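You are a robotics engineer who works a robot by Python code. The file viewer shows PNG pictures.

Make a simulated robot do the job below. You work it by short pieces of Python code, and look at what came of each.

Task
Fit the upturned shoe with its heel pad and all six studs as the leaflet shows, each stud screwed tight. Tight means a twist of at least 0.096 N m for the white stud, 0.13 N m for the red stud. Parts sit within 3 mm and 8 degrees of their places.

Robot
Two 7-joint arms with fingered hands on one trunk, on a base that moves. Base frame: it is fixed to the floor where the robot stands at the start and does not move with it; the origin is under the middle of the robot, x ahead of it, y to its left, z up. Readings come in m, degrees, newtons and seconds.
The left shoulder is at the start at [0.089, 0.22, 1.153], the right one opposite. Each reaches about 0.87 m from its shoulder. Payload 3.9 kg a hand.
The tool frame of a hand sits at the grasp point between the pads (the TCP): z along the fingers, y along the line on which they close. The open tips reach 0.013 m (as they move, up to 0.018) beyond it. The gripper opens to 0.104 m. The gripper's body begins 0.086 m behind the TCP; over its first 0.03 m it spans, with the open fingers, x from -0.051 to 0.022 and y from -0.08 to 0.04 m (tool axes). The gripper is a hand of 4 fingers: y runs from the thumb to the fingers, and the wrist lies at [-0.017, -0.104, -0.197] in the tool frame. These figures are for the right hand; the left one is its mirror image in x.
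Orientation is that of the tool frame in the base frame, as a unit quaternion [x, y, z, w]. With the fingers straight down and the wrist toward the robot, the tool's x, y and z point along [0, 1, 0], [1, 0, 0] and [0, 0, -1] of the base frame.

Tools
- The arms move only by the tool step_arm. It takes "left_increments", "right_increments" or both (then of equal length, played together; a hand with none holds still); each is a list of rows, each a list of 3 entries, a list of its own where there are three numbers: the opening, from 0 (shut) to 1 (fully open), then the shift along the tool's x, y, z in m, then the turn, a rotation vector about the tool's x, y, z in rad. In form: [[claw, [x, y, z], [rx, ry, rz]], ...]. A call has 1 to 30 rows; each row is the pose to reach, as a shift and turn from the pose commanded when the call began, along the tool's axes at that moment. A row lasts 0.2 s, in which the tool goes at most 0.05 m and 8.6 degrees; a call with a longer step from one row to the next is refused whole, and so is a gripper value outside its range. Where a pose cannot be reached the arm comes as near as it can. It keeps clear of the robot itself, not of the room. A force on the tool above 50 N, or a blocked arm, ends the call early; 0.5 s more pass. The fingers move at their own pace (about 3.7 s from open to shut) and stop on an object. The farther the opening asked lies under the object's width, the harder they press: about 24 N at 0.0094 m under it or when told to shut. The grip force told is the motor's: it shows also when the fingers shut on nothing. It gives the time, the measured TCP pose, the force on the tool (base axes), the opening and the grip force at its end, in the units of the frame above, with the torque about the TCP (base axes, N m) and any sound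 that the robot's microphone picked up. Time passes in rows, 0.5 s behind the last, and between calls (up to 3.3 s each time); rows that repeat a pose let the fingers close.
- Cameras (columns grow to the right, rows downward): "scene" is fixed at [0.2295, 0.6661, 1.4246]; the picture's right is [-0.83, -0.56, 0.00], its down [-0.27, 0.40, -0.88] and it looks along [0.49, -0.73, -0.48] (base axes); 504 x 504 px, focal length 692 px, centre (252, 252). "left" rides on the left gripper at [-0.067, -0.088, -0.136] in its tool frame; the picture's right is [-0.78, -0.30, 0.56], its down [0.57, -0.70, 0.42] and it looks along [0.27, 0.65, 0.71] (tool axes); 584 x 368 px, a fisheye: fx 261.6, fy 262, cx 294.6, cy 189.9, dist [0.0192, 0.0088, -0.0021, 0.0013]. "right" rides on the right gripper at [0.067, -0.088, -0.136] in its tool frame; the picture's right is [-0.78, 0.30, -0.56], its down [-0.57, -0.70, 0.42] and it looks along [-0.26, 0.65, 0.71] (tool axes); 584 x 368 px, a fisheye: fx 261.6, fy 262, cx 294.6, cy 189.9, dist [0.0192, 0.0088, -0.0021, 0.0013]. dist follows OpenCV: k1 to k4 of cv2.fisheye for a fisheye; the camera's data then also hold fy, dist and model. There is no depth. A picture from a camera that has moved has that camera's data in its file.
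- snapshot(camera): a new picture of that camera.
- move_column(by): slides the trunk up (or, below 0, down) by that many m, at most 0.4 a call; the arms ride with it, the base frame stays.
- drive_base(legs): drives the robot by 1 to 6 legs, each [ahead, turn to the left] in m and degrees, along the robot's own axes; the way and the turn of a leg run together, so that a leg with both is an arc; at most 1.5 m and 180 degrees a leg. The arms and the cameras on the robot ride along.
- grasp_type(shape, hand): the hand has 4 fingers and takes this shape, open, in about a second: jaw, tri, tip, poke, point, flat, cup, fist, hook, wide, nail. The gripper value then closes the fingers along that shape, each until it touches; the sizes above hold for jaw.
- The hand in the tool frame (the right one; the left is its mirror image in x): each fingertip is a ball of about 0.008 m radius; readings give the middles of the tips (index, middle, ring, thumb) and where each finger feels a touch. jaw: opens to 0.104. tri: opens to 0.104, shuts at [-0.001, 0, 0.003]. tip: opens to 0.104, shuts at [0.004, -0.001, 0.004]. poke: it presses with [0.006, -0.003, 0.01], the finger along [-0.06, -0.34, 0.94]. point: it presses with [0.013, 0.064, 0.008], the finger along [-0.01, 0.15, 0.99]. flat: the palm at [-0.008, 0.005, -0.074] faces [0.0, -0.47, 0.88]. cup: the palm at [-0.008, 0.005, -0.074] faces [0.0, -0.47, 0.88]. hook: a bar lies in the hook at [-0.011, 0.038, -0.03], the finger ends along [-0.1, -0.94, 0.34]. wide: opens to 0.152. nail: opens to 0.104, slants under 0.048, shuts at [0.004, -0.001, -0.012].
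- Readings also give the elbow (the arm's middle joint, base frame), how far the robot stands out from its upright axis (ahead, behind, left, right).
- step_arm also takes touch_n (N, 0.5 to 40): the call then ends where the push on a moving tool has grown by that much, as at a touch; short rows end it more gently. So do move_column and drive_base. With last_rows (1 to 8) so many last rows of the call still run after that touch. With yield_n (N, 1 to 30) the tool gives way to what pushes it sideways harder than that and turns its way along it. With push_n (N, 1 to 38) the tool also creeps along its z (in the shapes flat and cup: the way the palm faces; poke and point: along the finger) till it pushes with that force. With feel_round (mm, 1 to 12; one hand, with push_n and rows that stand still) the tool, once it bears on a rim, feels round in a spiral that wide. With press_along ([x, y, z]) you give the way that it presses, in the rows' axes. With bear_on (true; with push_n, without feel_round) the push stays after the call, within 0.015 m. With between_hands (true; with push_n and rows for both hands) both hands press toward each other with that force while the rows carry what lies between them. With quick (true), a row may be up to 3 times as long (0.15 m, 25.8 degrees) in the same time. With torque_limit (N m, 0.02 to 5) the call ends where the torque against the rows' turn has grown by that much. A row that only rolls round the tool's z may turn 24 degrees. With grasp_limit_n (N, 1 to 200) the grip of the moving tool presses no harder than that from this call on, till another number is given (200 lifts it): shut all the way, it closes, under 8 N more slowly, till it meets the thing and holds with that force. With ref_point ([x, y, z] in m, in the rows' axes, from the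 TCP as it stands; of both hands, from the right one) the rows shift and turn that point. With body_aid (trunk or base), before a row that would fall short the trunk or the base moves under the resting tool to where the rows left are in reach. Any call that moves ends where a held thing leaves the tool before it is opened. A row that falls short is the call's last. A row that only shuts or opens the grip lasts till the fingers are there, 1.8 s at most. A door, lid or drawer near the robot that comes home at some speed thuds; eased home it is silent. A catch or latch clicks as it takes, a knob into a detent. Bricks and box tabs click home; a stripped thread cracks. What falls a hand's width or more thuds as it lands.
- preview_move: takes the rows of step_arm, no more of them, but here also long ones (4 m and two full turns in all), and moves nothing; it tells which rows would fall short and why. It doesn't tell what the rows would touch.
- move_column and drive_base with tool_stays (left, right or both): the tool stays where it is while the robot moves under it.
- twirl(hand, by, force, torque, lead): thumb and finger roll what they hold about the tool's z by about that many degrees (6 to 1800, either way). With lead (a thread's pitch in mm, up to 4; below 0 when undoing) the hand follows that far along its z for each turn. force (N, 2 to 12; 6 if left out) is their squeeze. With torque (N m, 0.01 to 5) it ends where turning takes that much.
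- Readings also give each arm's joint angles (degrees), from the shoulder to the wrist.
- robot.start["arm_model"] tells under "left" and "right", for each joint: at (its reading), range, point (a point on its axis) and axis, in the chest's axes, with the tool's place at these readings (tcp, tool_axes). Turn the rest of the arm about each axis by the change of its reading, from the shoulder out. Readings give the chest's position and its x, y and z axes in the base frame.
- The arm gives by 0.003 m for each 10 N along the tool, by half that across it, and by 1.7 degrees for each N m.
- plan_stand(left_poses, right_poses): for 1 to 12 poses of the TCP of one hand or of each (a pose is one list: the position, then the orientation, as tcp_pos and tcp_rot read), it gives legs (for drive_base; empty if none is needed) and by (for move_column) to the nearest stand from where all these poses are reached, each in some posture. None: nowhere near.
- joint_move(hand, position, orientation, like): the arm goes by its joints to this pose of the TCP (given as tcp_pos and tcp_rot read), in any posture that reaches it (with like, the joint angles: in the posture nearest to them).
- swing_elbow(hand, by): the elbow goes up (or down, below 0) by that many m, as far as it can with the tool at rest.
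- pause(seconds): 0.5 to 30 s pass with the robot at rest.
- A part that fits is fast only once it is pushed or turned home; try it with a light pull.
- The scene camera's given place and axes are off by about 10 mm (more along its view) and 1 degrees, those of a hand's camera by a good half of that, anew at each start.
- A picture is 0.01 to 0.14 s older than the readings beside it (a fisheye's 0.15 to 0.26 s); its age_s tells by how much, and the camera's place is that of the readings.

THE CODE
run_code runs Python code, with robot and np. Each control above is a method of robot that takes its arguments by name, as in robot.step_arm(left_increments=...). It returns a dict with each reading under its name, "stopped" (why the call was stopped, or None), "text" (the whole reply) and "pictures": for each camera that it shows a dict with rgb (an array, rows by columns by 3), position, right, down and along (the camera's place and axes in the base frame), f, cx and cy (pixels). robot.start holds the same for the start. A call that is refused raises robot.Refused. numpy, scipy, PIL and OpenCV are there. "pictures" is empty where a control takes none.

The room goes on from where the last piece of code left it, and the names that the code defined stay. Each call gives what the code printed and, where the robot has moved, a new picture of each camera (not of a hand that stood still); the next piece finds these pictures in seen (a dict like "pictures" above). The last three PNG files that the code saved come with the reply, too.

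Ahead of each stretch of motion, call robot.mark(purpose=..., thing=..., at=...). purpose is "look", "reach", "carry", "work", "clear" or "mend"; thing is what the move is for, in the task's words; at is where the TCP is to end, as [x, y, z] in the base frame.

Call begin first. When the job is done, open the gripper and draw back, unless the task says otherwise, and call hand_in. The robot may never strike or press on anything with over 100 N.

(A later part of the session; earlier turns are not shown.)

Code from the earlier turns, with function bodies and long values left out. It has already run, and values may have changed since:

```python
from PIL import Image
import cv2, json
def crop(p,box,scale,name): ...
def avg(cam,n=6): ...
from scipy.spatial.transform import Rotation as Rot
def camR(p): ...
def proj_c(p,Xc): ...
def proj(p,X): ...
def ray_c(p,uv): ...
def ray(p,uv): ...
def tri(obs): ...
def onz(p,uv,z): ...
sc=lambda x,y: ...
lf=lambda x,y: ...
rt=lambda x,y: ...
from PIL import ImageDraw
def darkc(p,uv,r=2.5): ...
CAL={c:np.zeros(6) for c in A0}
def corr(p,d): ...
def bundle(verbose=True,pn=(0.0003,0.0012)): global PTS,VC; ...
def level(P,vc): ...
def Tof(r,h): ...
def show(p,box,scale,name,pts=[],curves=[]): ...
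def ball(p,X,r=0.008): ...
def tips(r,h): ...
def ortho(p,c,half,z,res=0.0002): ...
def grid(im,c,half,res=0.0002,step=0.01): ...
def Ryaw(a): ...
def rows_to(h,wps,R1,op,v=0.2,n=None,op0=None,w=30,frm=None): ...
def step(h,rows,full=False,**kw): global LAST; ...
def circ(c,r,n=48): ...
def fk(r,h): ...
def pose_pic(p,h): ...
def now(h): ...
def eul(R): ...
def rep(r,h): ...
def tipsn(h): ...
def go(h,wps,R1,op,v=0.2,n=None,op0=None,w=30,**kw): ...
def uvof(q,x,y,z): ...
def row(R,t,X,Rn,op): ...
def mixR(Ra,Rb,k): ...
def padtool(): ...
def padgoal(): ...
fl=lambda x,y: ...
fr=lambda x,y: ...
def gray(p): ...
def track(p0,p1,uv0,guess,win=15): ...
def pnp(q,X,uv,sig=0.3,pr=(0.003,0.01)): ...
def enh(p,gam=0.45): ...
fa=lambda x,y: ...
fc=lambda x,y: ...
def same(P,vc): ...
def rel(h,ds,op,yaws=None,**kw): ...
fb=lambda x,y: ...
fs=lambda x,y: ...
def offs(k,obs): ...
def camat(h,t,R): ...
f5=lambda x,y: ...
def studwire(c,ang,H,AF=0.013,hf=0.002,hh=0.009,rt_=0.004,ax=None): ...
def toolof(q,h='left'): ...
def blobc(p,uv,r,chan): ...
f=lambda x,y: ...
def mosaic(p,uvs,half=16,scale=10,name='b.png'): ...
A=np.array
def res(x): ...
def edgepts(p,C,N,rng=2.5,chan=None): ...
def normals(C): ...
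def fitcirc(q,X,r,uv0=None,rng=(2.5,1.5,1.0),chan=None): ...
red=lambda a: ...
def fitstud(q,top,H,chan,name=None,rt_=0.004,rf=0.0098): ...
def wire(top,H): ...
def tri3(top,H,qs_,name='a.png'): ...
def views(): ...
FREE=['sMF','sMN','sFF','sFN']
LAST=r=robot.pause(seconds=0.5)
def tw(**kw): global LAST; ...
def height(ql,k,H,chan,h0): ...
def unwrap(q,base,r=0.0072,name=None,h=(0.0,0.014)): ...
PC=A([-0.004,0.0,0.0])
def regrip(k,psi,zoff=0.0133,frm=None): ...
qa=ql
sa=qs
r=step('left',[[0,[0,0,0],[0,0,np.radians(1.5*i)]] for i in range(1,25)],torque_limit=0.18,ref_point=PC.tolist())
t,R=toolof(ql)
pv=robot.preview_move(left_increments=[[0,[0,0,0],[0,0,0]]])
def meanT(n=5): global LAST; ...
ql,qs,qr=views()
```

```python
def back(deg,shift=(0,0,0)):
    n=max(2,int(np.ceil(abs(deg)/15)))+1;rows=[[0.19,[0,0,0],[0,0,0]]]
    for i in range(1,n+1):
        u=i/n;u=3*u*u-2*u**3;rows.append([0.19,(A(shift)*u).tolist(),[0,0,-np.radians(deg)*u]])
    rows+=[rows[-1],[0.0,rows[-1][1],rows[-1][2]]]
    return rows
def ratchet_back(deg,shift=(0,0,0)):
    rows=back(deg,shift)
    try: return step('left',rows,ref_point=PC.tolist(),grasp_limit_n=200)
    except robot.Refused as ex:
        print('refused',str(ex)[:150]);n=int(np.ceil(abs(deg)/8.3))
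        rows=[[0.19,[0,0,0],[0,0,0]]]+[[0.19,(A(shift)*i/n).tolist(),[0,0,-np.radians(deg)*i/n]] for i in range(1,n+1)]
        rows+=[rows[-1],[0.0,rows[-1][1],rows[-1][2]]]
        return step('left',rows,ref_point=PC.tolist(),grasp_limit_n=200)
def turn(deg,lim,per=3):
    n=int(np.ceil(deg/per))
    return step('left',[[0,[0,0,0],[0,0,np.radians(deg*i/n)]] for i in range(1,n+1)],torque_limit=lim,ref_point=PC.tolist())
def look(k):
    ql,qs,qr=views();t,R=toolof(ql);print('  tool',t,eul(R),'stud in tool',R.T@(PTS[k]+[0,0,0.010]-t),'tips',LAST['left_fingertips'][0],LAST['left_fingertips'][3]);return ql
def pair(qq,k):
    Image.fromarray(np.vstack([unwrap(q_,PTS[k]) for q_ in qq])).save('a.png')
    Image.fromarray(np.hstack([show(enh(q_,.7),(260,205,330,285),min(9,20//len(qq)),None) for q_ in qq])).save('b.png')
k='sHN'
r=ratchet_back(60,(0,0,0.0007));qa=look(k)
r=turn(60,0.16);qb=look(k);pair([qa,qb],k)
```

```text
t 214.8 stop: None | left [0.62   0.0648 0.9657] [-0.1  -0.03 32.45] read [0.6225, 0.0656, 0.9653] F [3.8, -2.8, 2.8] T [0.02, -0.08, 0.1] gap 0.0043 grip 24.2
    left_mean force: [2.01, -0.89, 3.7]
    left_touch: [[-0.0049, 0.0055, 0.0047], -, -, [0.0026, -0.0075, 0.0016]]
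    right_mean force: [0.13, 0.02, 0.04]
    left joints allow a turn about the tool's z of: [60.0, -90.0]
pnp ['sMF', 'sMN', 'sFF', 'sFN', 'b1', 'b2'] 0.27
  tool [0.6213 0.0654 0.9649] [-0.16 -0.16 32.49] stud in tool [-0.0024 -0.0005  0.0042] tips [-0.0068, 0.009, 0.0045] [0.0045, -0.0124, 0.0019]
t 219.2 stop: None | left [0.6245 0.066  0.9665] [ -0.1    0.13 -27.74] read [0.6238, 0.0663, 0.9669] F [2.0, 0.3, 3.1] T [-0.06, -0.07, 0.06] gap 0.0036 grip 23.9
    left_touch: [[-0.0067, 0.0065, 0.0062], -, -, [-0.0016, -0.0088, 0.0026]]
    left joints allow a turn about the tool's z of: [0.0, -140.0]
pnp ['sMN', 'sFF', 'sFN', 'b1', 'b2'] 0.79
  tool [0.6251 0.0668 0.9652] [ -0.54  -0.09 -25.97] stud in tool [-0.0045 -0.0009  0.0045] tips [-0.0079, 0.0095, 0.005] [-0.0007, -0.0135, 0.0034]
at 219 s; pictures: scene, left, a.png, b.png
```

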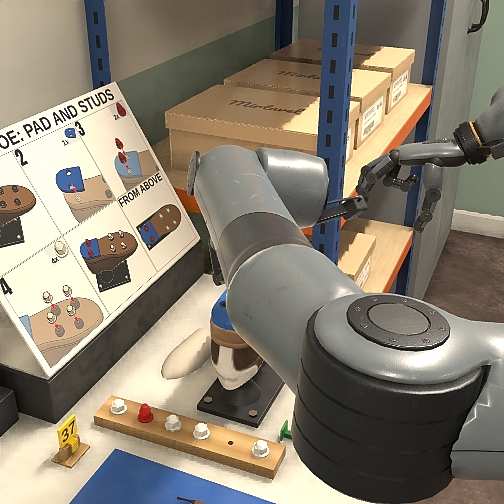

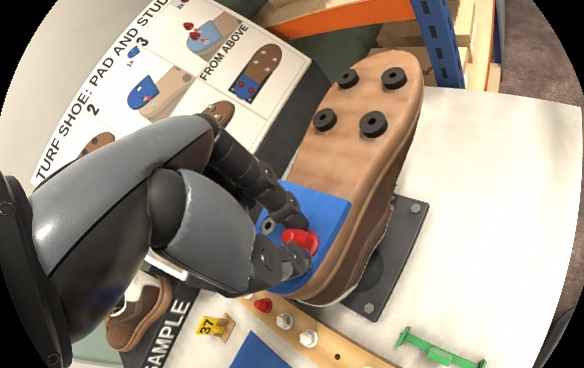

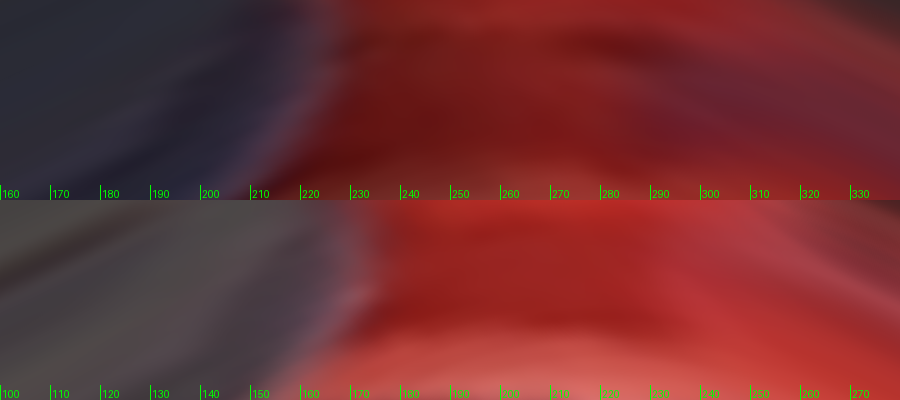

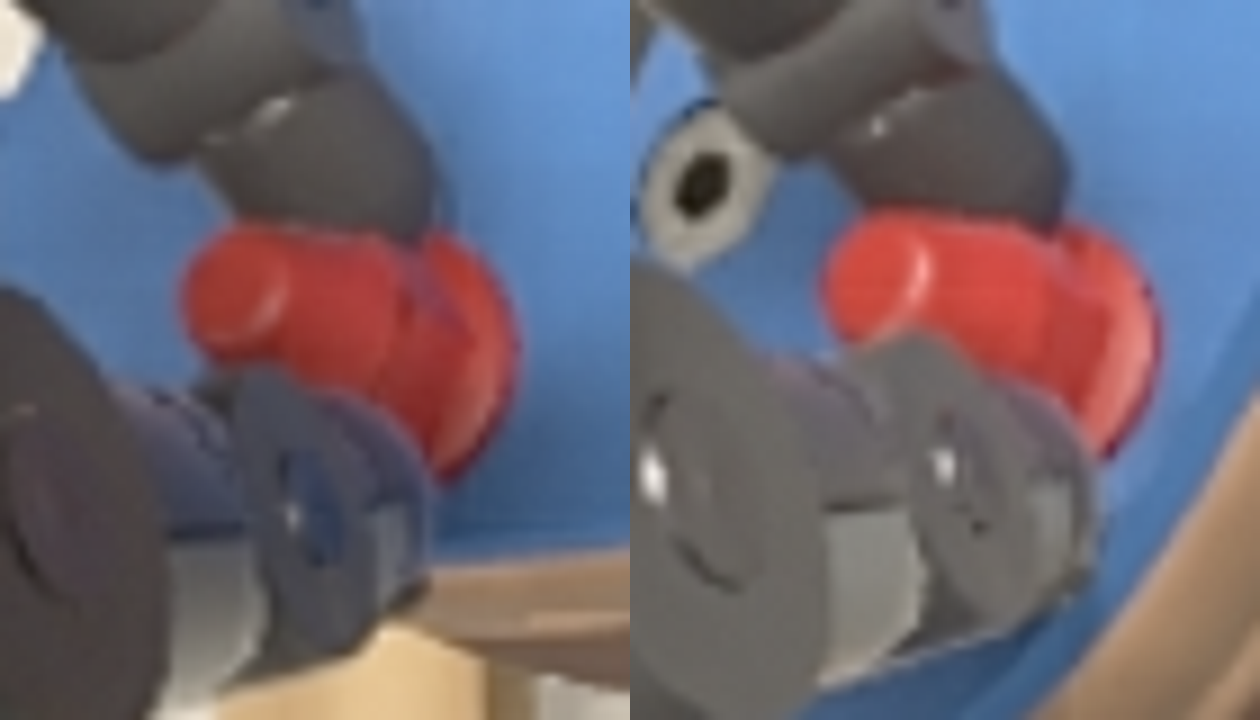

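```python
r=ratchet_back(60,(0,0,-0.0005));qa=look(k)
r=turn(60,0.14);meanT(2);qb=look(k);pair([qa,qb],k)
```

```text
t 223.1 stop: None | left [0.6209 0.0638 0.9645] [ 0.14 -0.05 32.31] read [0.6204, 0.0653, 0.9655] F [3.2, -1.5, 1.7] T [0.0, -0.08, 0.07] gap 0.0062 grip 24.3
    left_mean force: [2.03, -0.48, 2.82]
    left_touch: [[-0.0051, 0.0063, 0.0049], -, -, [0.0013, -0.0074, 0.0015]]
    right_mean force: [-0.02, -0.06, -0.02]
    left joints allow a turn about the tool's z of: [60.0, -90.0]
pnp ['sMF', 'sMN', 'sFF', 'sFN', 'b1', 'b2'] 0.26
  tool [0.6215 0.0653 0.9646] [ 0.23 -0.17 32.33] stud in tool [-0.0023 -0.0005  0.0039] tips [-0.0081, 0.0086, 0.0041] [0.0036, -0.0138, 0.0023]
t 227.6 stop: None | left [0.6241 0.0668 0.9667] [ -0.26   0.04 -27.93] read [0.6241, 0.066, 0.9655] F [1.7, -0.3, 2.8] T [-0.05, -0.07, 0.1] gap 0.0051 grip 24.0
    left_touch: [[-0.0065, 0.0062, 0.0057], -, -, [-0.0033, -0.0085, 0.003]]
    left joints allow a turn about the tool's z of: [0.0, -140.0]
Tz [0.09 0.06] T [-0.025 -0.045  0.075] F [ 1.29  -0.905  2.83 ]
pnp ['sMN', 'sFF', 'sFN', 'b1', 'b2'] 0.21
  tool [0.6238 0.066  0.9652] [ -0.14   0.03 -28.  ] stud in tool [-0.0032 -0.      0.0044] tips [-0.0077, 0.01, 0.0046] [-0.0001, -0.0143, 0.0024]
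at 229 s; pictures: scene, a.png, b.png
```

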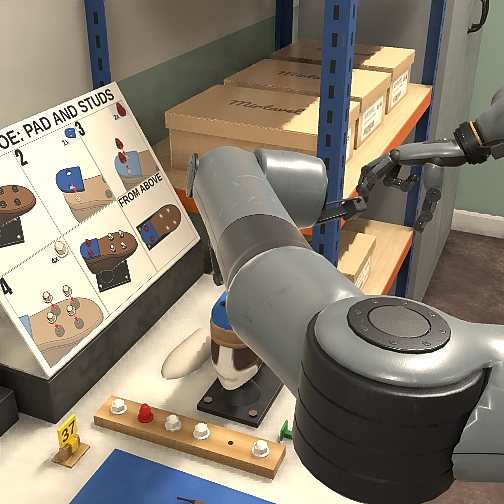

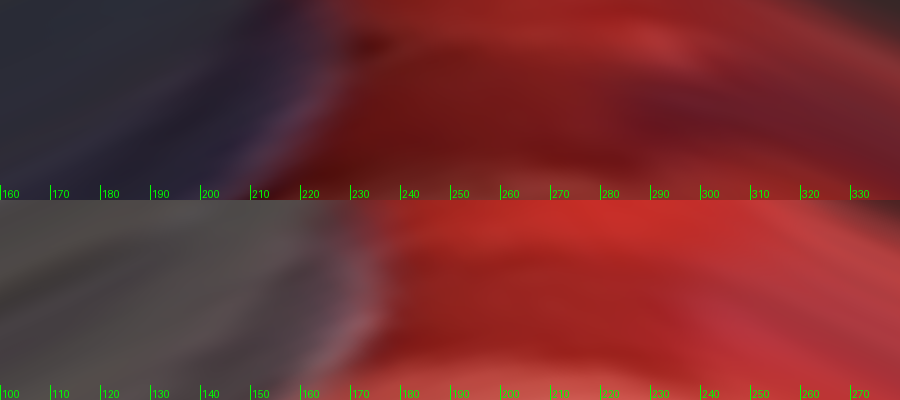

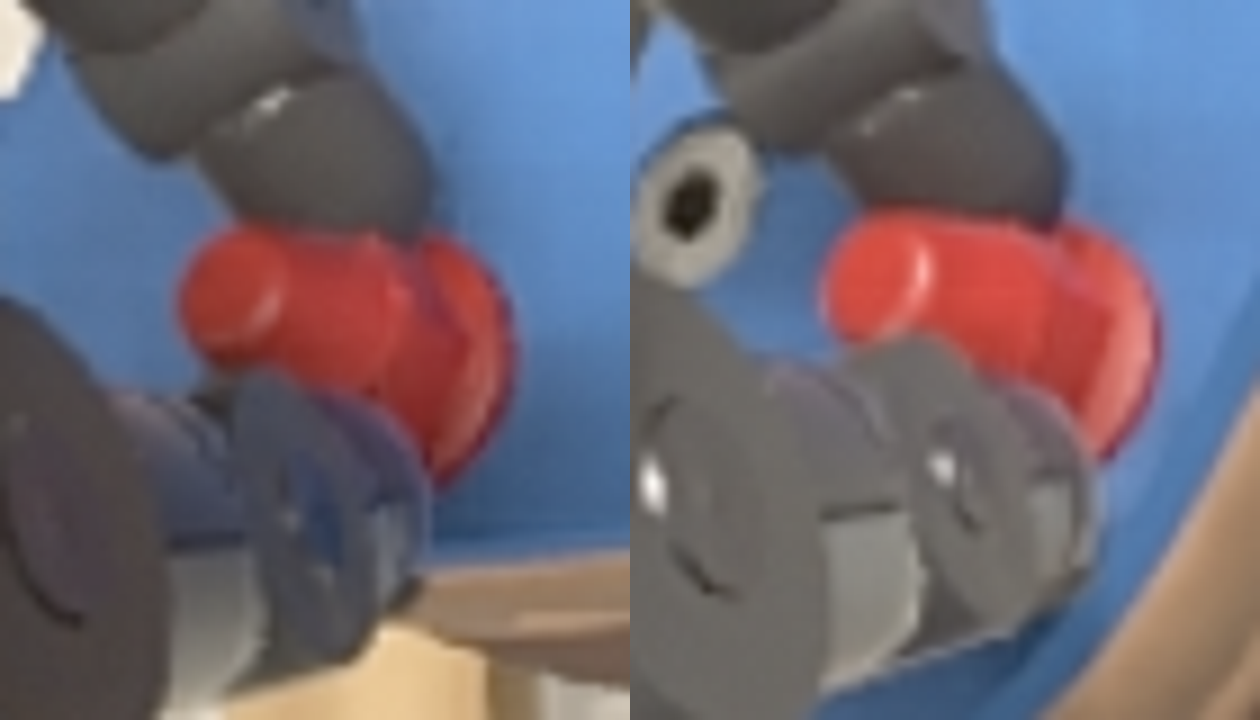

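```python
r=ratchet_back(60,(0,0,-0.0006));qa=look(k)
r=turn(30,0.14);qm=look(k)
if r['stopped'] is None: r=turn(30,0.10)
meanT(2);qb=look(k);pair([qa,qm,qb],k)
```

```text
t 232.5 stop: None | left [0.6189 0.0648 0.9653] [ 0.3   0.26 31.82] read [0.62, 0.0654, 0.9654] F [2.2, -0.5, 0.4] T [0.03, -0.04, -0.01] gap 0.0126 grip 11.3
    left_mean force: [0.23, 0.1, -0.07]
    left_touch: [[-0.0054, 0.006, 0.004], -, -, [-0.0019, -0.0086, 0.0014]]
    right_mean force: [0.02, 0.13, -0.21]
    left joints allow a turn about the tool's z of: [60.0, -90.0]
pnp ['sMF', 'sMN', 'sFF', 'sFN', 'b1', 'b2'] 0.34
  tool [0.6206 0.0647 0.9646] [ 0.33  0.06 31.85] stud in tool [-0.0023  0.0006  0.0038] tips [-0.0075, 0.011, 0.0037] [0.0011, -0.0141, 0.0021]
t 234.9 stop: None | left [0.6206 0.0655 0.9649] [-0.16 -0.02  2.12] read [0.6219, 0.0663, 0.964] F [0.7, 0.4, 1.0] T [0.0, 0.0, 0.04] gap 0.0128 grip 11.0
    left_touch: [[-0.0064, 0.0069, 0.0041], -, -, [-0.0037, -0.0078, 0.0025]]
    left joints allow a turn about the tool's z of: [30.0, -120.0]
pnp ['sMF', 'sMN', 'sFF', 'sFN', 'b1', 'b2'] 0.61
  tool [0.6219 0.0664 0.9643] [-0.03  0.23  4.  ] stud in tool [-0.0032  0.0002  0.0036] tips [-0.0075, 0.011, 0.0037] [-0.0009, -0.0133, 0.0019]
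t 237.3 stop: None | left [0.6235 0.0652 0.9639] [ -0.01   0.04 -28.15] read [0.6234, 0.0646, 0.9638] F [-2.7, -0.9, -0.7] T [-0.04, -0.01, 0.04] gap 0.0119 grip 24.3
    left_touch: [[-0.0059, 0.0064, 0.0035], -, -, [-0.0025, -0.0085, 0.0017]]
    left joints allow a turn about the tool's z of: [0.0, -140.0]
Tz [-0.01  0.05] T [-0.035 -0.005  0.02 ] F [-3.28  -1.38  -0.255]
pnp ['sMN', 'sFF', 'sFN', 'b1', 'b2'] 0.12
  tool [0.6224 0.065  0.9642] [ -0.02  -0.01 -28.04] stud in tool [-0.0017  0.0007  0.0034] tips [-0.0082, 0.0098, 0.0031] [0.0023, -0.0131, 0.0021]
at 238 s; pictures: scene, left, a.png, b.png
```

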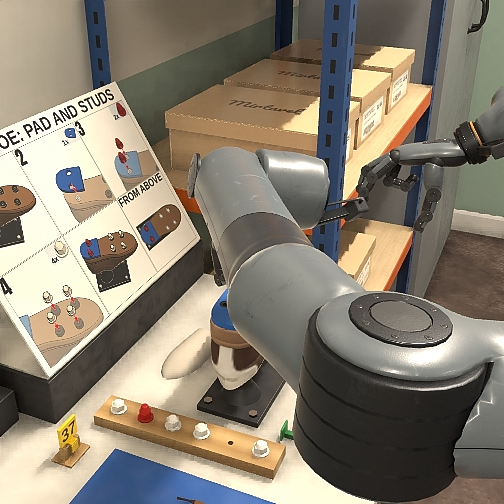

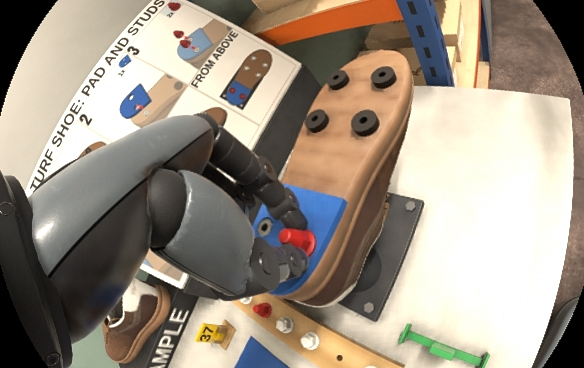

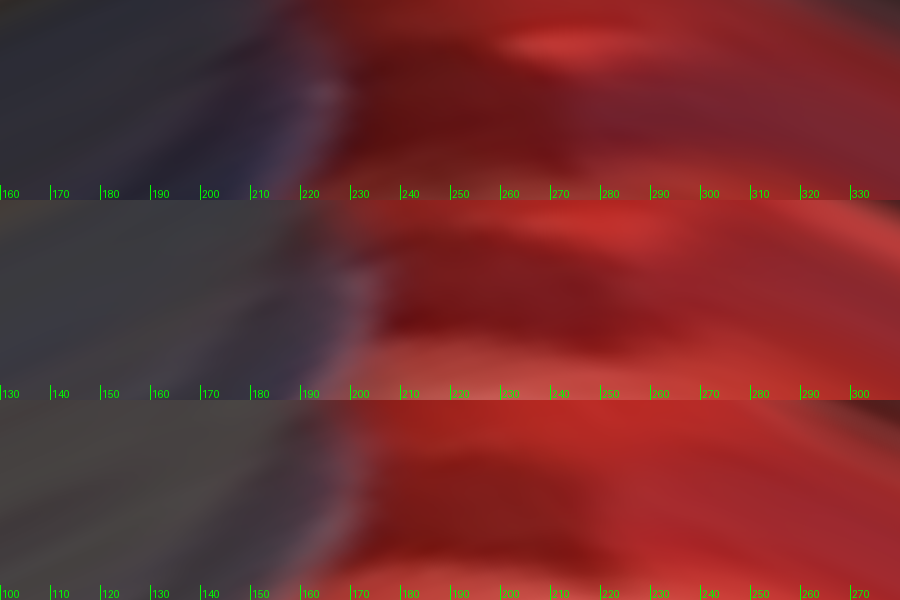

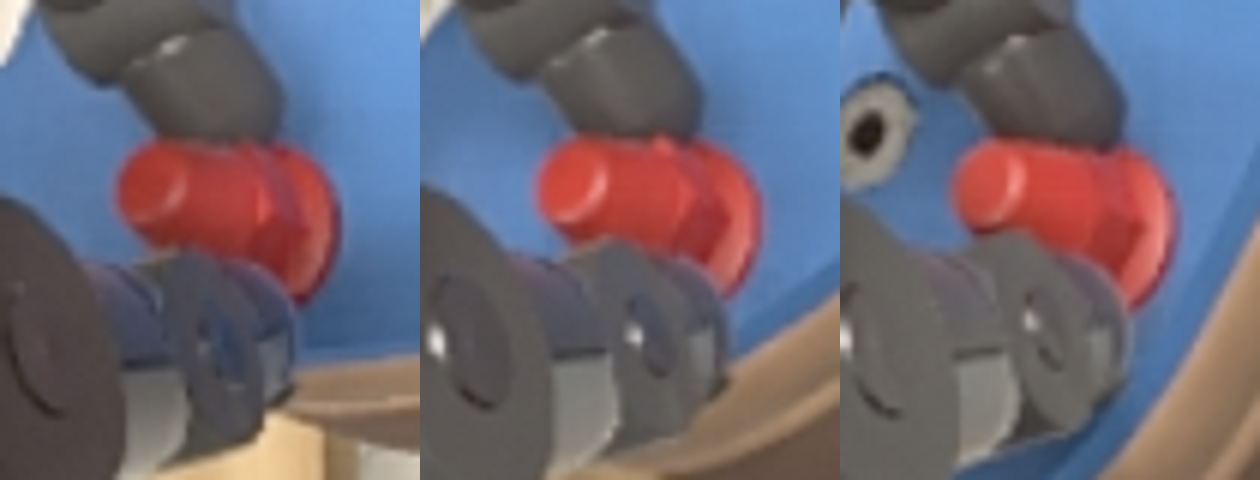

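```python
print(height(qb,k,0.021,red,0.021),height(ql,k,0.021,red,0.021))
PTS['rackR2']=PTS['R2']-[0,0,0.021];print(height(VC['left9'],'rackR2',0.021,red,0.021))
ql2,qs,qr=views()
Image.fromarray(np.hstack([show(enh(q_,.7),(275,215,330,265),12,None,curves=wire(tp,0.021)) for q_,tp in ((ql2,PTS[k]+[0,0,0.021]),(VC['left9'],PTS['R2']))])).save('a.png')
show(enh(qr,.7),(65,55,125,105),15,'b.png',curves=[circ(PTS[k],0.01)])
```

```text
([np.float64(20.82), np.float64(20.09)], np.float64(20.45)) ([np.float64(21.55), np.float64(20.7)], np.float64(21.12))
([np.float64(21.37), np.float64(21.69)], np.float64(21.53))
pnp ['sMN', 'sFF', 'sFN', 'b1', 'b2'] 0.13
at 238 s; pictures: a.png, b.png
```

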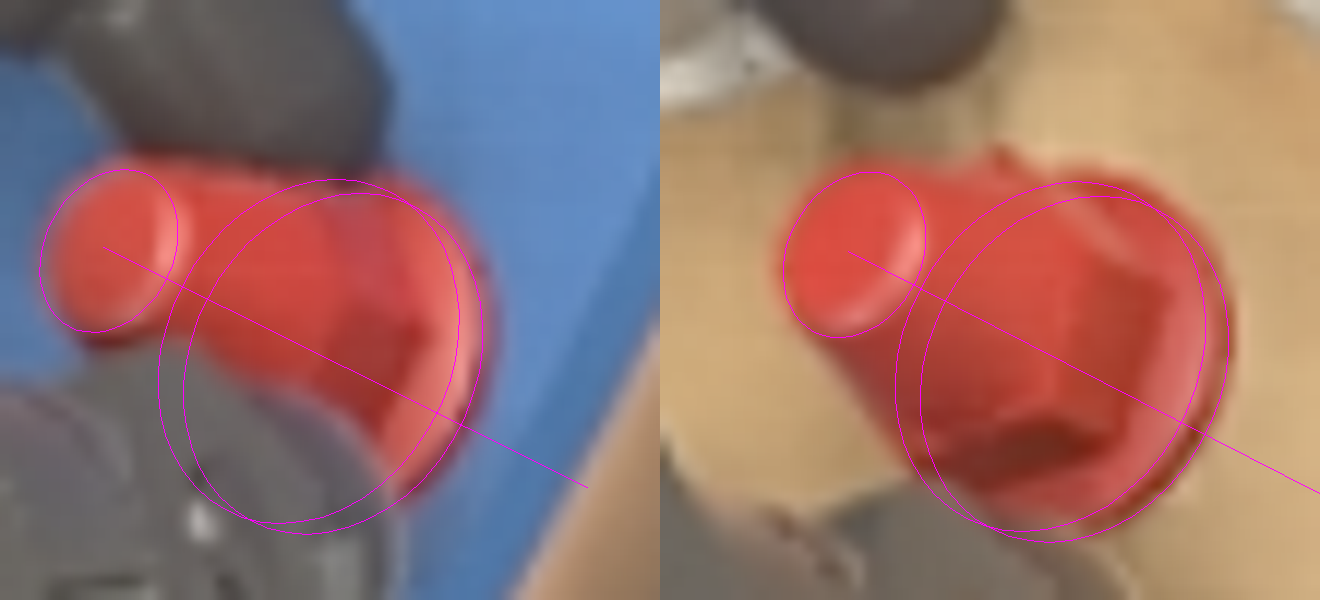

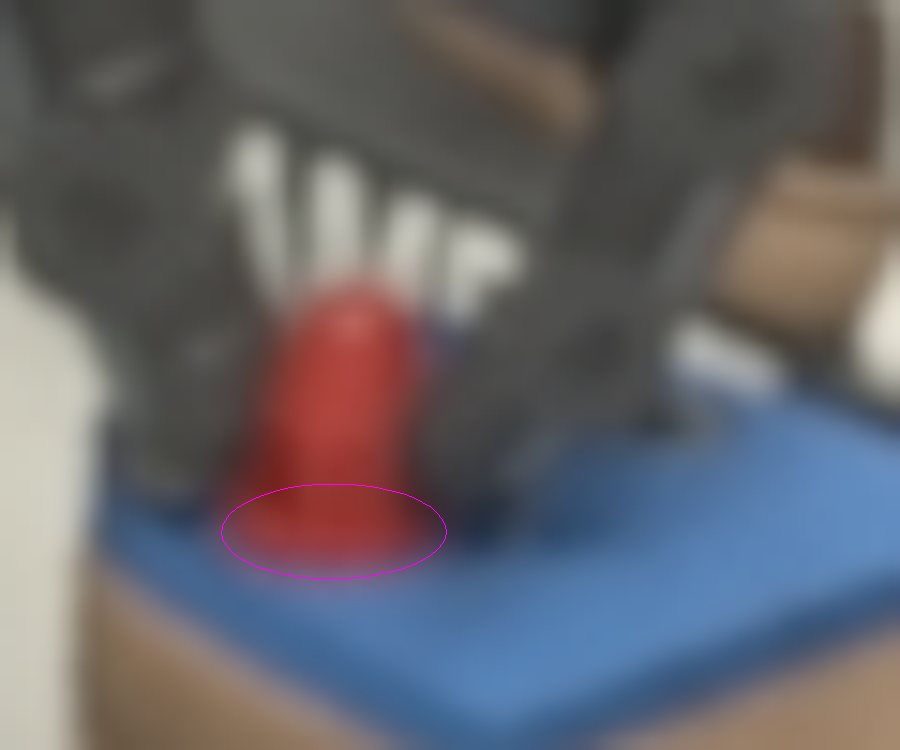

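```python
r=ratchet_back(60,(0,0,0));qa=look(k)
r=turn(60,0.16);qb=look(k);pair([qa,qb],k)
print(height(qb,k,0.021,red,0.0205))
```

```text
t 241.8 stop: None | left [0.6214 0.0638 0.9648] [ 0.14  0.09 31.91] read [0.6204, 0.0649, 0.966] F [1.6, -1.0, 2.5] T [0.0, -0.06, 0.0] gap 0.0069 grip 17.9
    left_mean force: [0.36, 0.15, 1.64]
    left_touch: [[-0.0059, 0.007, 0.0047], -, -, [-0.0015, -0.0084, 0.003]]
    right_mean force: [-0.06, 0.16, 0.02]
    left joints allow a turn about the tool's z of: [60.0, -90.0]
pnp ['sMF', 'sMN', 'sFF', 'sFN', 'b1', 'b2'] 0.28
  tool [0.6209 0.0645 0.9646] [ 0.13  0.02 31.92] stud in tool [-0.0019  0.0005  0.0038] tips [-0.0077, 0.0103, 0.0033] [0.0016, -0.0134, 0.002]
t 247.8 stop: None | left [0.6233 0.0653 0.9659] [ -0.27   0.13 -27.73] read [0.624, 0.0649, 0.9647] F [-2.5, 1.4, 0.6] T [0.0, 0.04, 0.1] gap 0.006 grip 24.0
    left_touch: [[-0.0061, 0.0057, 0.0044], -, -, [-0.0015, -0.0079, 0.0024]]
    left joints allow a turn about the tool's z of: [0.0, -140.0]
pnp ['sMN', 'sFF', 'sFN', 'b1', 'b2'] 0.49
  tool [0.6239 0.0665 0.9648] [ -0.01   0.27 -27.09] stud in tool [-0.0037  0.0001  0.004 ] tips [-0.0077, 0.0103, 0.0033] [-0.0002, -0.0122, 0.0029]
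([np.float64(21.69), np.float64(21.14)], np.float64(21.42))
at 248 s; pictures: scene, left, a.png, b.png
```

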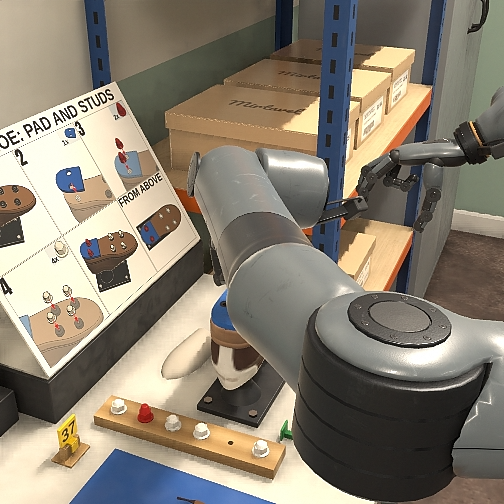

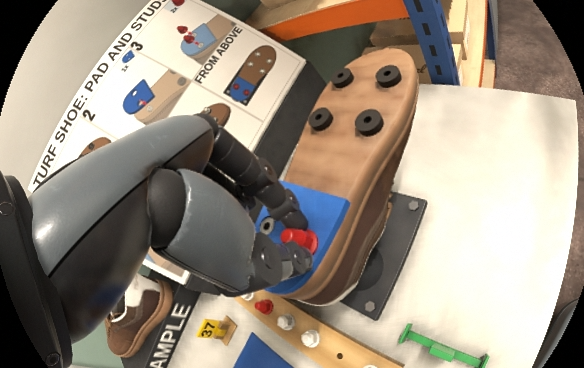

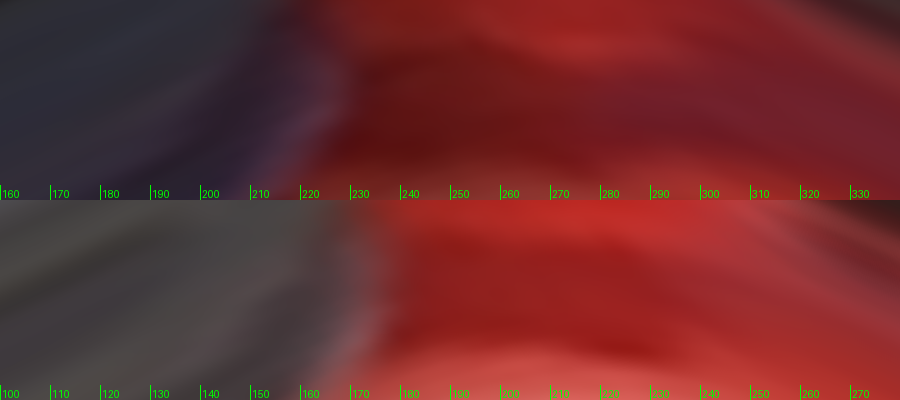

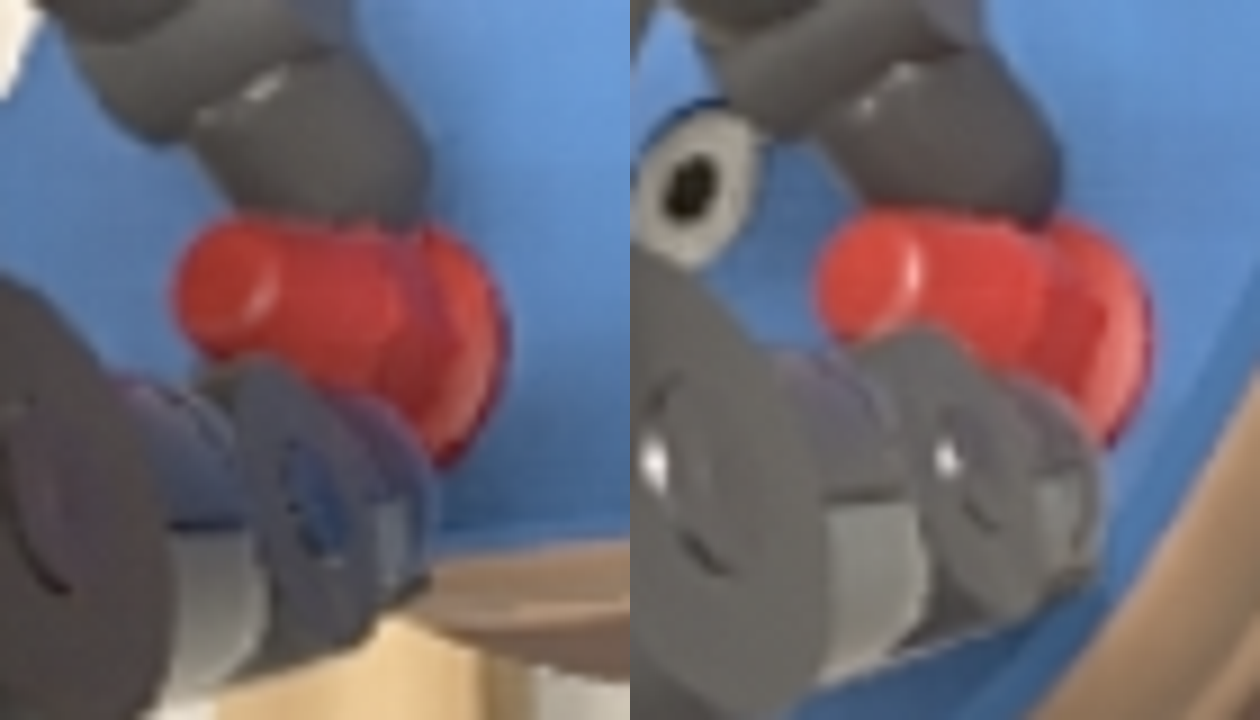

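```python
meanT(4);qb=look(k);pair([qa,qb],k)
print(height(qb,k,0.021,red,0.0205),LAST.get('left_touch'))
```

```text
Tz [0.07 0.07 0.12 0.12] T [0.02  0.005 0.095] F [-3.2275  1.1025 -0.01  ]
pnp ['sMN', 'sFF', 'sFN', 'b1', 'b2'] 0.2
  tool [0.623  0.0653 0.9647] [ -0.28   0.06 -27.66] stud in tool [-0.0022  0.0003  0.004 ] tips [-0.0077, 0.0103, 0.0033] [0.0004, -0.0126, 0.0031]
([np.float64(20.87), np.float64(20.07)], np.float64(20.47)) [[-0.0066, 0.0059, 0.0038], None, None, [-0.0014, -0.0074, 0.0027]]
at 250 s; pictures: scene, a.png, b.png
```

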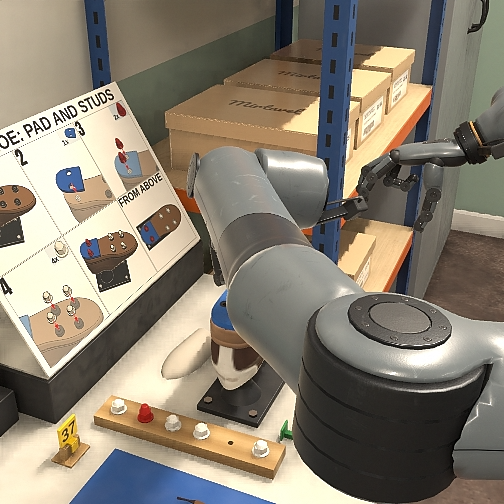

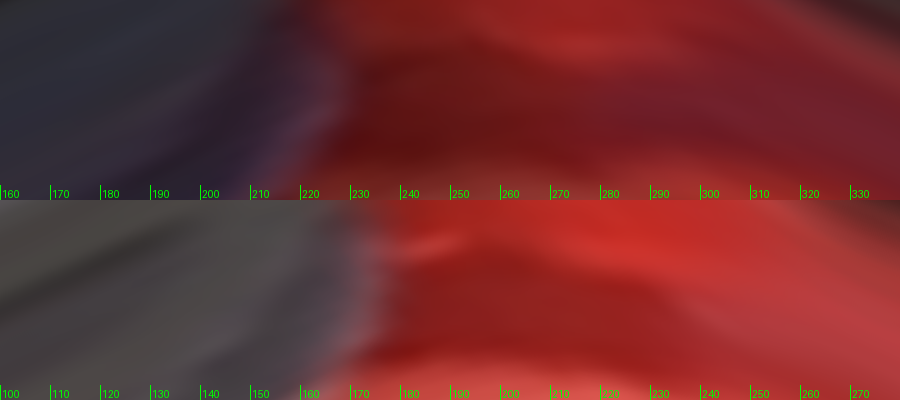

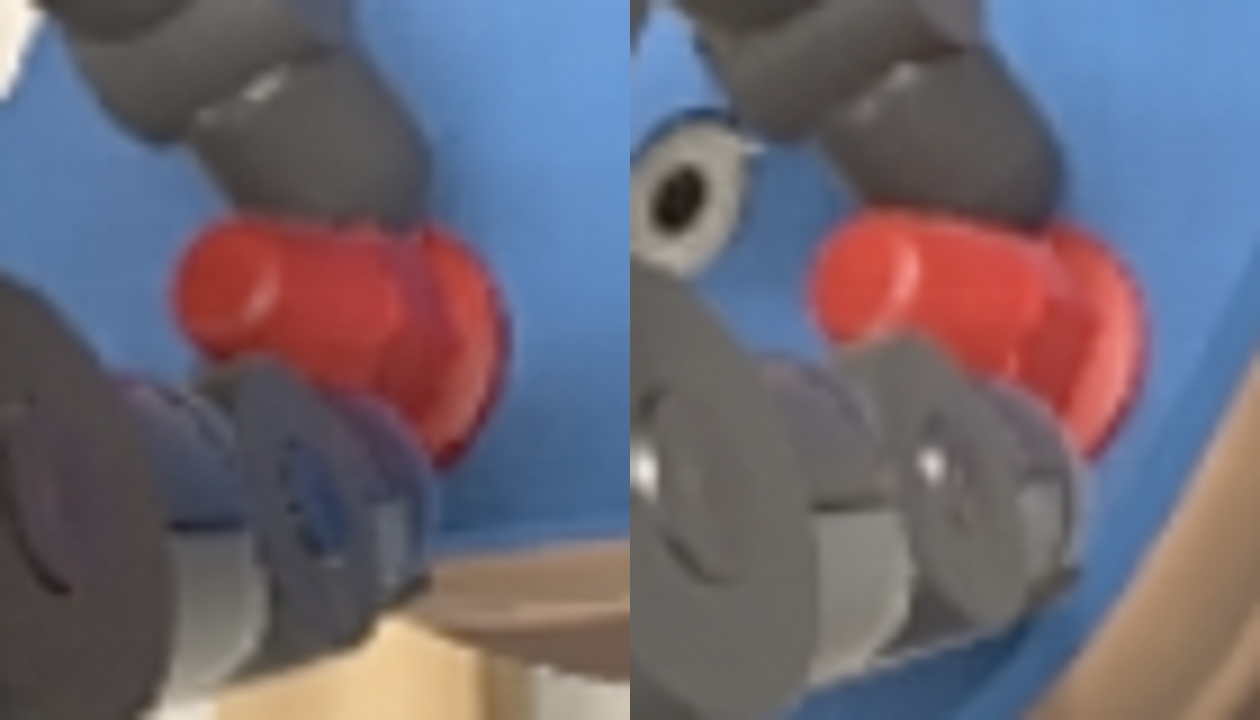

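```python
r=ratchet_back(62,(0.0008,0,0));qa=look(k)
r=turn(50,0.16,per=2);meanT(4);qb=look(k);pair([qa,qb],k)
print(height(qb,k,0.021,red,0.0205))
```

```text
t 254.0 stop: None | left [0.6219 0.0647 0.9643] [ 0.3   0.02 34.18] read [0.623, 0.066, 0.9652] F [1.2, -0.7, 1.8] T [0.05, -0.08, 0.11] gap 0.0067 grip 24.2
    left_mean force: [0.79, -0.03, 1.5]
    left_touch: [[-0.0072, 0.0061, 0.0052], -, -, [-0.0001, -0.0085, 0.0013]]
    right_mean force: [0.07, -0.08, 0.15]
    left joints allow a turn about the tool's z of: [70.0, -80.0]
pnp ['sMF', 'sMN', 'sFF', 'sFN', 'b1', 'b2'] 0.28
  tool [0.6219 0.0665 0.9642] [ 0.36 -0.12 34.18] stud in tool [-0.0031 -0.0016  0.0035] tips [-0.0071, 0.0084, 0.0038] [0.0023, -0.0134, 0.0016]
t 257.5 stop: stopped in row 11 (left hand): the torque grew by the amount asked; the commanded pose is now the measured one | left [0.621  0.0674 0.9652] [ 0.24  0.08 14.83] read [0.6222, 0.0677, 0.9667] F [-0.3, 1.8, 1.1] T [-0.02, -0.05, 0.29] gap 0.0062 grip 24.2
    left_touch: [[-0.0078, 0.0056, 0.0047], -, -, [-0.0009, -0.0096, 0.0031]]
    left joints allow a turn about the tool's z of: [50.0, -100.0]
    stopped in row 11 (left hand): the torque grew by the amount asked; the commanded pose is now the measured one
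Tz [0.28 0.29 0.29 0.3 ] T [ 0.0275 -0.0525  0.29  ] F [-0.3875  0.4725  0.295 ]
pnp ['sMF', 'sMN', 'sFF', 'sFN', 'b1', 'b2'] 0.29
  tool [0.6223 0.0674 0.9648] [ 0.3   0.03 14.98] stud in tool [-0.0041 -0.0011  0.004 ] tips [-0.0072, 0.0088, 0.0038] [-0.0014, -0.015, 0.0022]
([np.float64(20.87), np.float64(20.27)], np.float64(20.57))
at 260 s; pictures: scene, left, a.png, b.png
```

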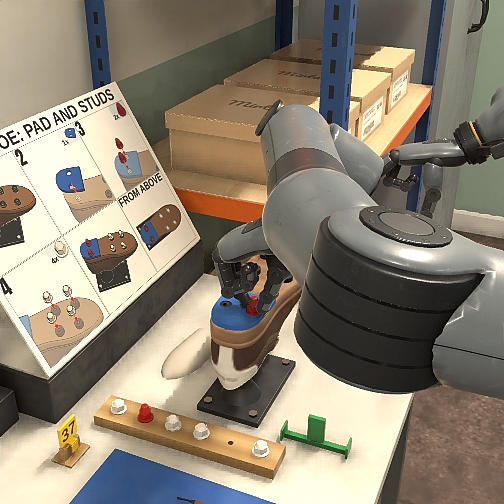

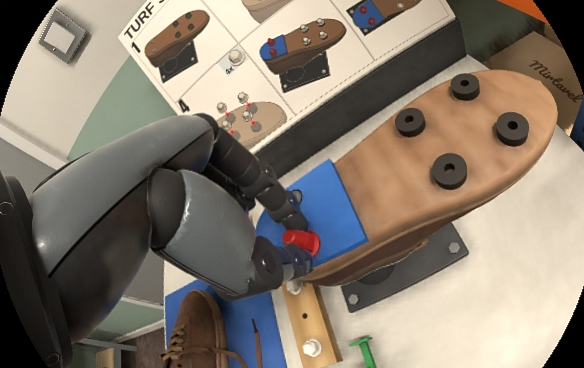

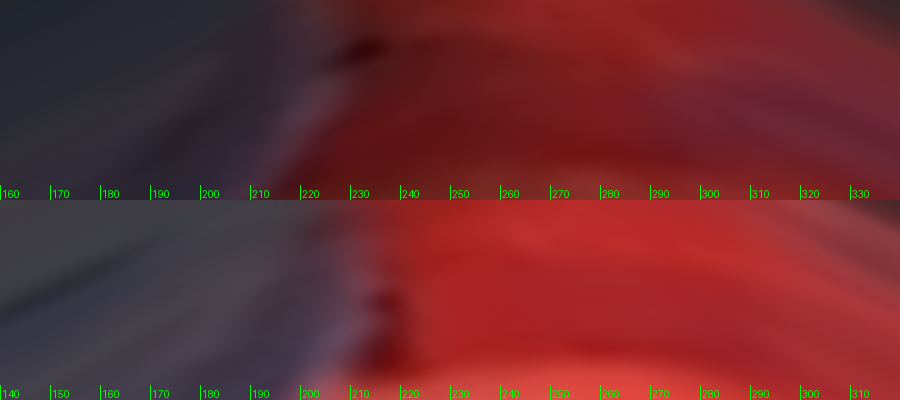

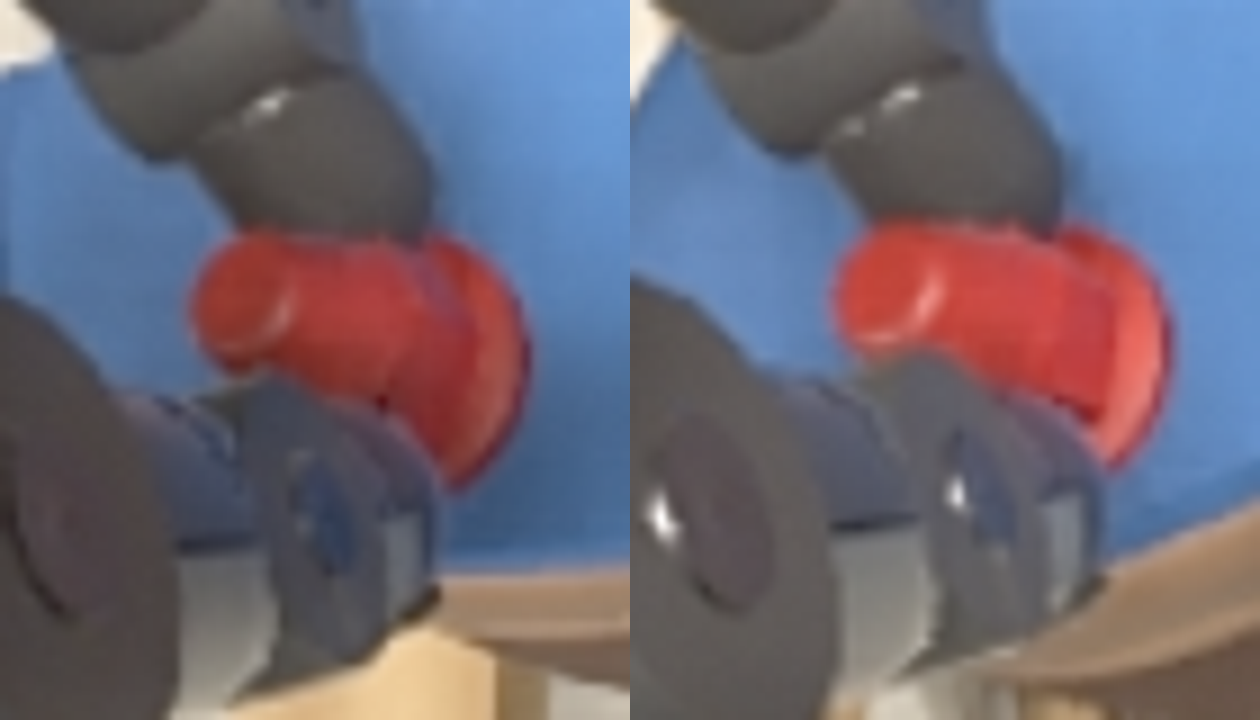

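```python
print('leaflet base',onz(VC['scene0'],(53.5,421),0.80),onz(VC['scene0'],(204,274),0.80),'tag',onz(VC['scene0'],(70,455),0.805))
RK={j:PTS[j]+[0.0014,0,0] for j in ['W1','R1','W2','W3','R2','W4']}
def est(h='left'):
    """tool pose from the readings, averaged"""
    t1,R1=now(h);t2,R2=fk(LAST,h);t3,R3=Tof(LAST,h)
    return (t1+t2+t3)/3,Rot.from_matrix([R1,R2,R3]).mean().as_matrix()
def to_rack(j,psi,frm,thing):
    global CMD
    t,R=frm
    robot.mark(purpose='clear',thing=thing[0],at=(t+[0,0,0.03]).tolist())
    step('left',[[0.23,[0,0,0],[0,0,0]]])
    Rg=Ryaw(psi);tg=np.r_[RK[j][:2],0.868]-Rg@PC
    robot.mark(purpose='reach',thing=thing[1],at=[tg[0],tg[1],0.828])
    rows=rows_to('left',[t+[0,0,0.075],np.r_[tg[:2]+[0,0.012],1.04],tg+[0,0,0.06],tg],Rg,0.25,v=0.22,frm=frm);rows+=[rows[-1]]
    pv=robot.preview_move(left_increments=rows)['text']
    if not pv.startswith('every'): print(pv);return
    step('left',rows);CMD=(tg,Rg);print(tg,est()[0],eul(est()[1]),LAST['left_joint angles'])
to_rack('R1',-13,toolof(qb),('red stud','red stud'))
q=corr(avg('left',3),CAL['left']);show(q,(265,190,385,310),8,'a.png',curves=wire(RK['R1'],0.021)+wire(RK['W2'],0.0153))
```

```text
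leaflet base [0.8204 0.2402 0.8   ] [ 0.89   -0.1787  0.8   ] tag [0.7526 0.274  0.805 ]
t 261.1 stop: None | left [0.6226 0.0667 0.9648] [ 0.2   0.21 14.42] read [0.6225, 0.0677, 0.9664] F [0.1, 0.1, 0.5] T [-0.03, -0.03, -0.01] gap 0.0278 grip 0.1
    left_mean force: [-0.24, 0.07, 0.46]
    left_touch: [[-0.0125, 0.0219, 0.0133], -, -, -]
    right_mean force: [-0.1, 0.11, 0.11]
    left joints allow a turn about the tool's z of: [50.0, -100.0]
t 264.1 stop: None | left [0.7124 0.181  0.8663] [ -0.09   0.48 -13.54] read [0.7134, 0.181, 0.8669] F [1.3, -0.2, -0.2] T [-0.01, 0.02, 0.0] gap 0.0253 grip 0.0
    left joints allow a turn about the tool's z of: [0.0, -100.0]
[0.7124 0.1827 0.868 ] [0.7123 0.1813 0.8662] [ -0.05   0.45 -13.5 ] [71.3, 54.9, -75.4, 65.4, -98.2, 43.5, -164.5]
at 264 s; pictures: scene, left, a.png
```

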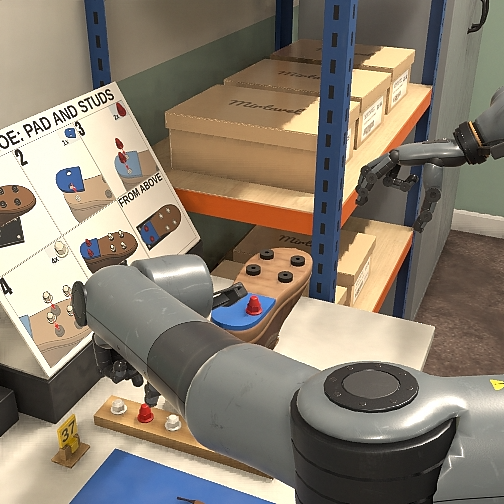

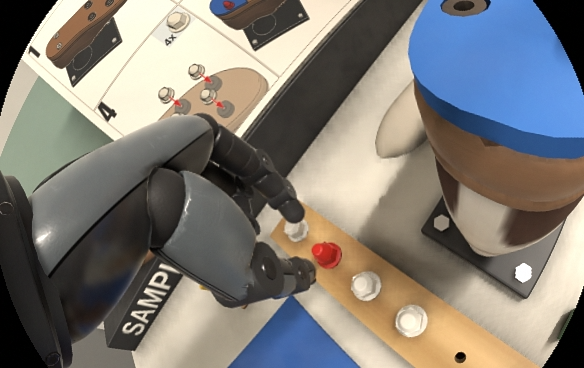

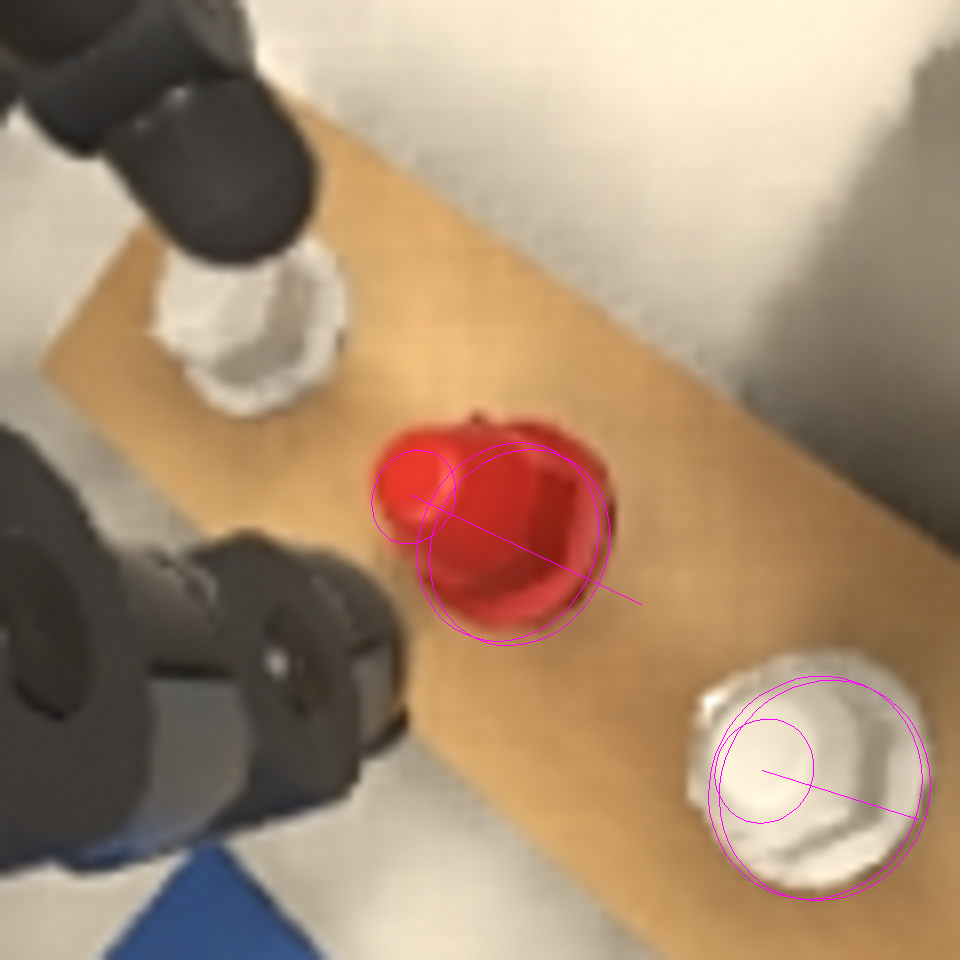

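```python
def regL(extra=(),n=3):
    L=corr(avg('left',n),CAL['left']);t,R=est();c=camat('left',t,R)
    for a in ('position','right','down','along'): L[a]=c[a]
    o={}
    for kk,rr0 in [(a,0.0031) for a in FREE+list(extra)]+[(a,0.0055) for a in ('b1','b2','b3')]:
        p0=proj(L,PTS[kk])[0]
        if not(322<p0[0]<565 and 6<p0[1]<360): continue
        try:
            if kk[0]=='s': uv,rr,e=fitcirc(L,PTS[kk],rr0,darkc(L,p0,5),rng=(1.8,1.2,1));ok=abs(rr-rr0)<0.0003 and e<0.25
            else: uv,rr,e=fitcirc(L,PTS[kk],rr0,rng=(4,2,1.5));ok=abs(rr-rr0)<0.0005 and e<0.5
        except Exception: continue
        if ok and np.linalg.norm(uv-p0)<5: o[kk]=(uv,.15 if kk[0]=='s' else .3)
    if not o: print('no landmarks');return L
    ql,e,dd=pnp(L,A([PTS[a] for a in o]),A([v[0] for v in o.values()]),A([v[1] for v in o.values()]),pr=(0.001,0.002))
    print('pnp',list(o),np.abs(e).max().round(2),dd);return ql
PTS['b3']=PTS['b3']+(PTS['b1']-A([0.6049,0.0903,0.8127]))*0
q=regL();t,R=toolof(q);print(t,eul(R))
top=onz(q,(265+415/8,190+474/8),RK['R1'][2]);print(top-RK['R1'],onz(q,(460.3,357),0.8146)-RK['R2'])
mosaic(q,[proj(q,PTS[a])[0] for a in ('b1','b3')]+[proj(q,RK[a])[0] for a in ('W2','W3')],half=20,scale=8)
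```

```text
pnp ['b1', 'b3'] 0.22 [-0.0001 -0.0006 -0.0006  0.0008  0.0004  0.0003]
[0.7123 0.1808 0.8669] [ -0.07   0.43 -13.55]
[ 0.0017 -0.0015  0.    ] [ 0.0012  0.     -0.0211]
at 264 s; pictures: b.png
```

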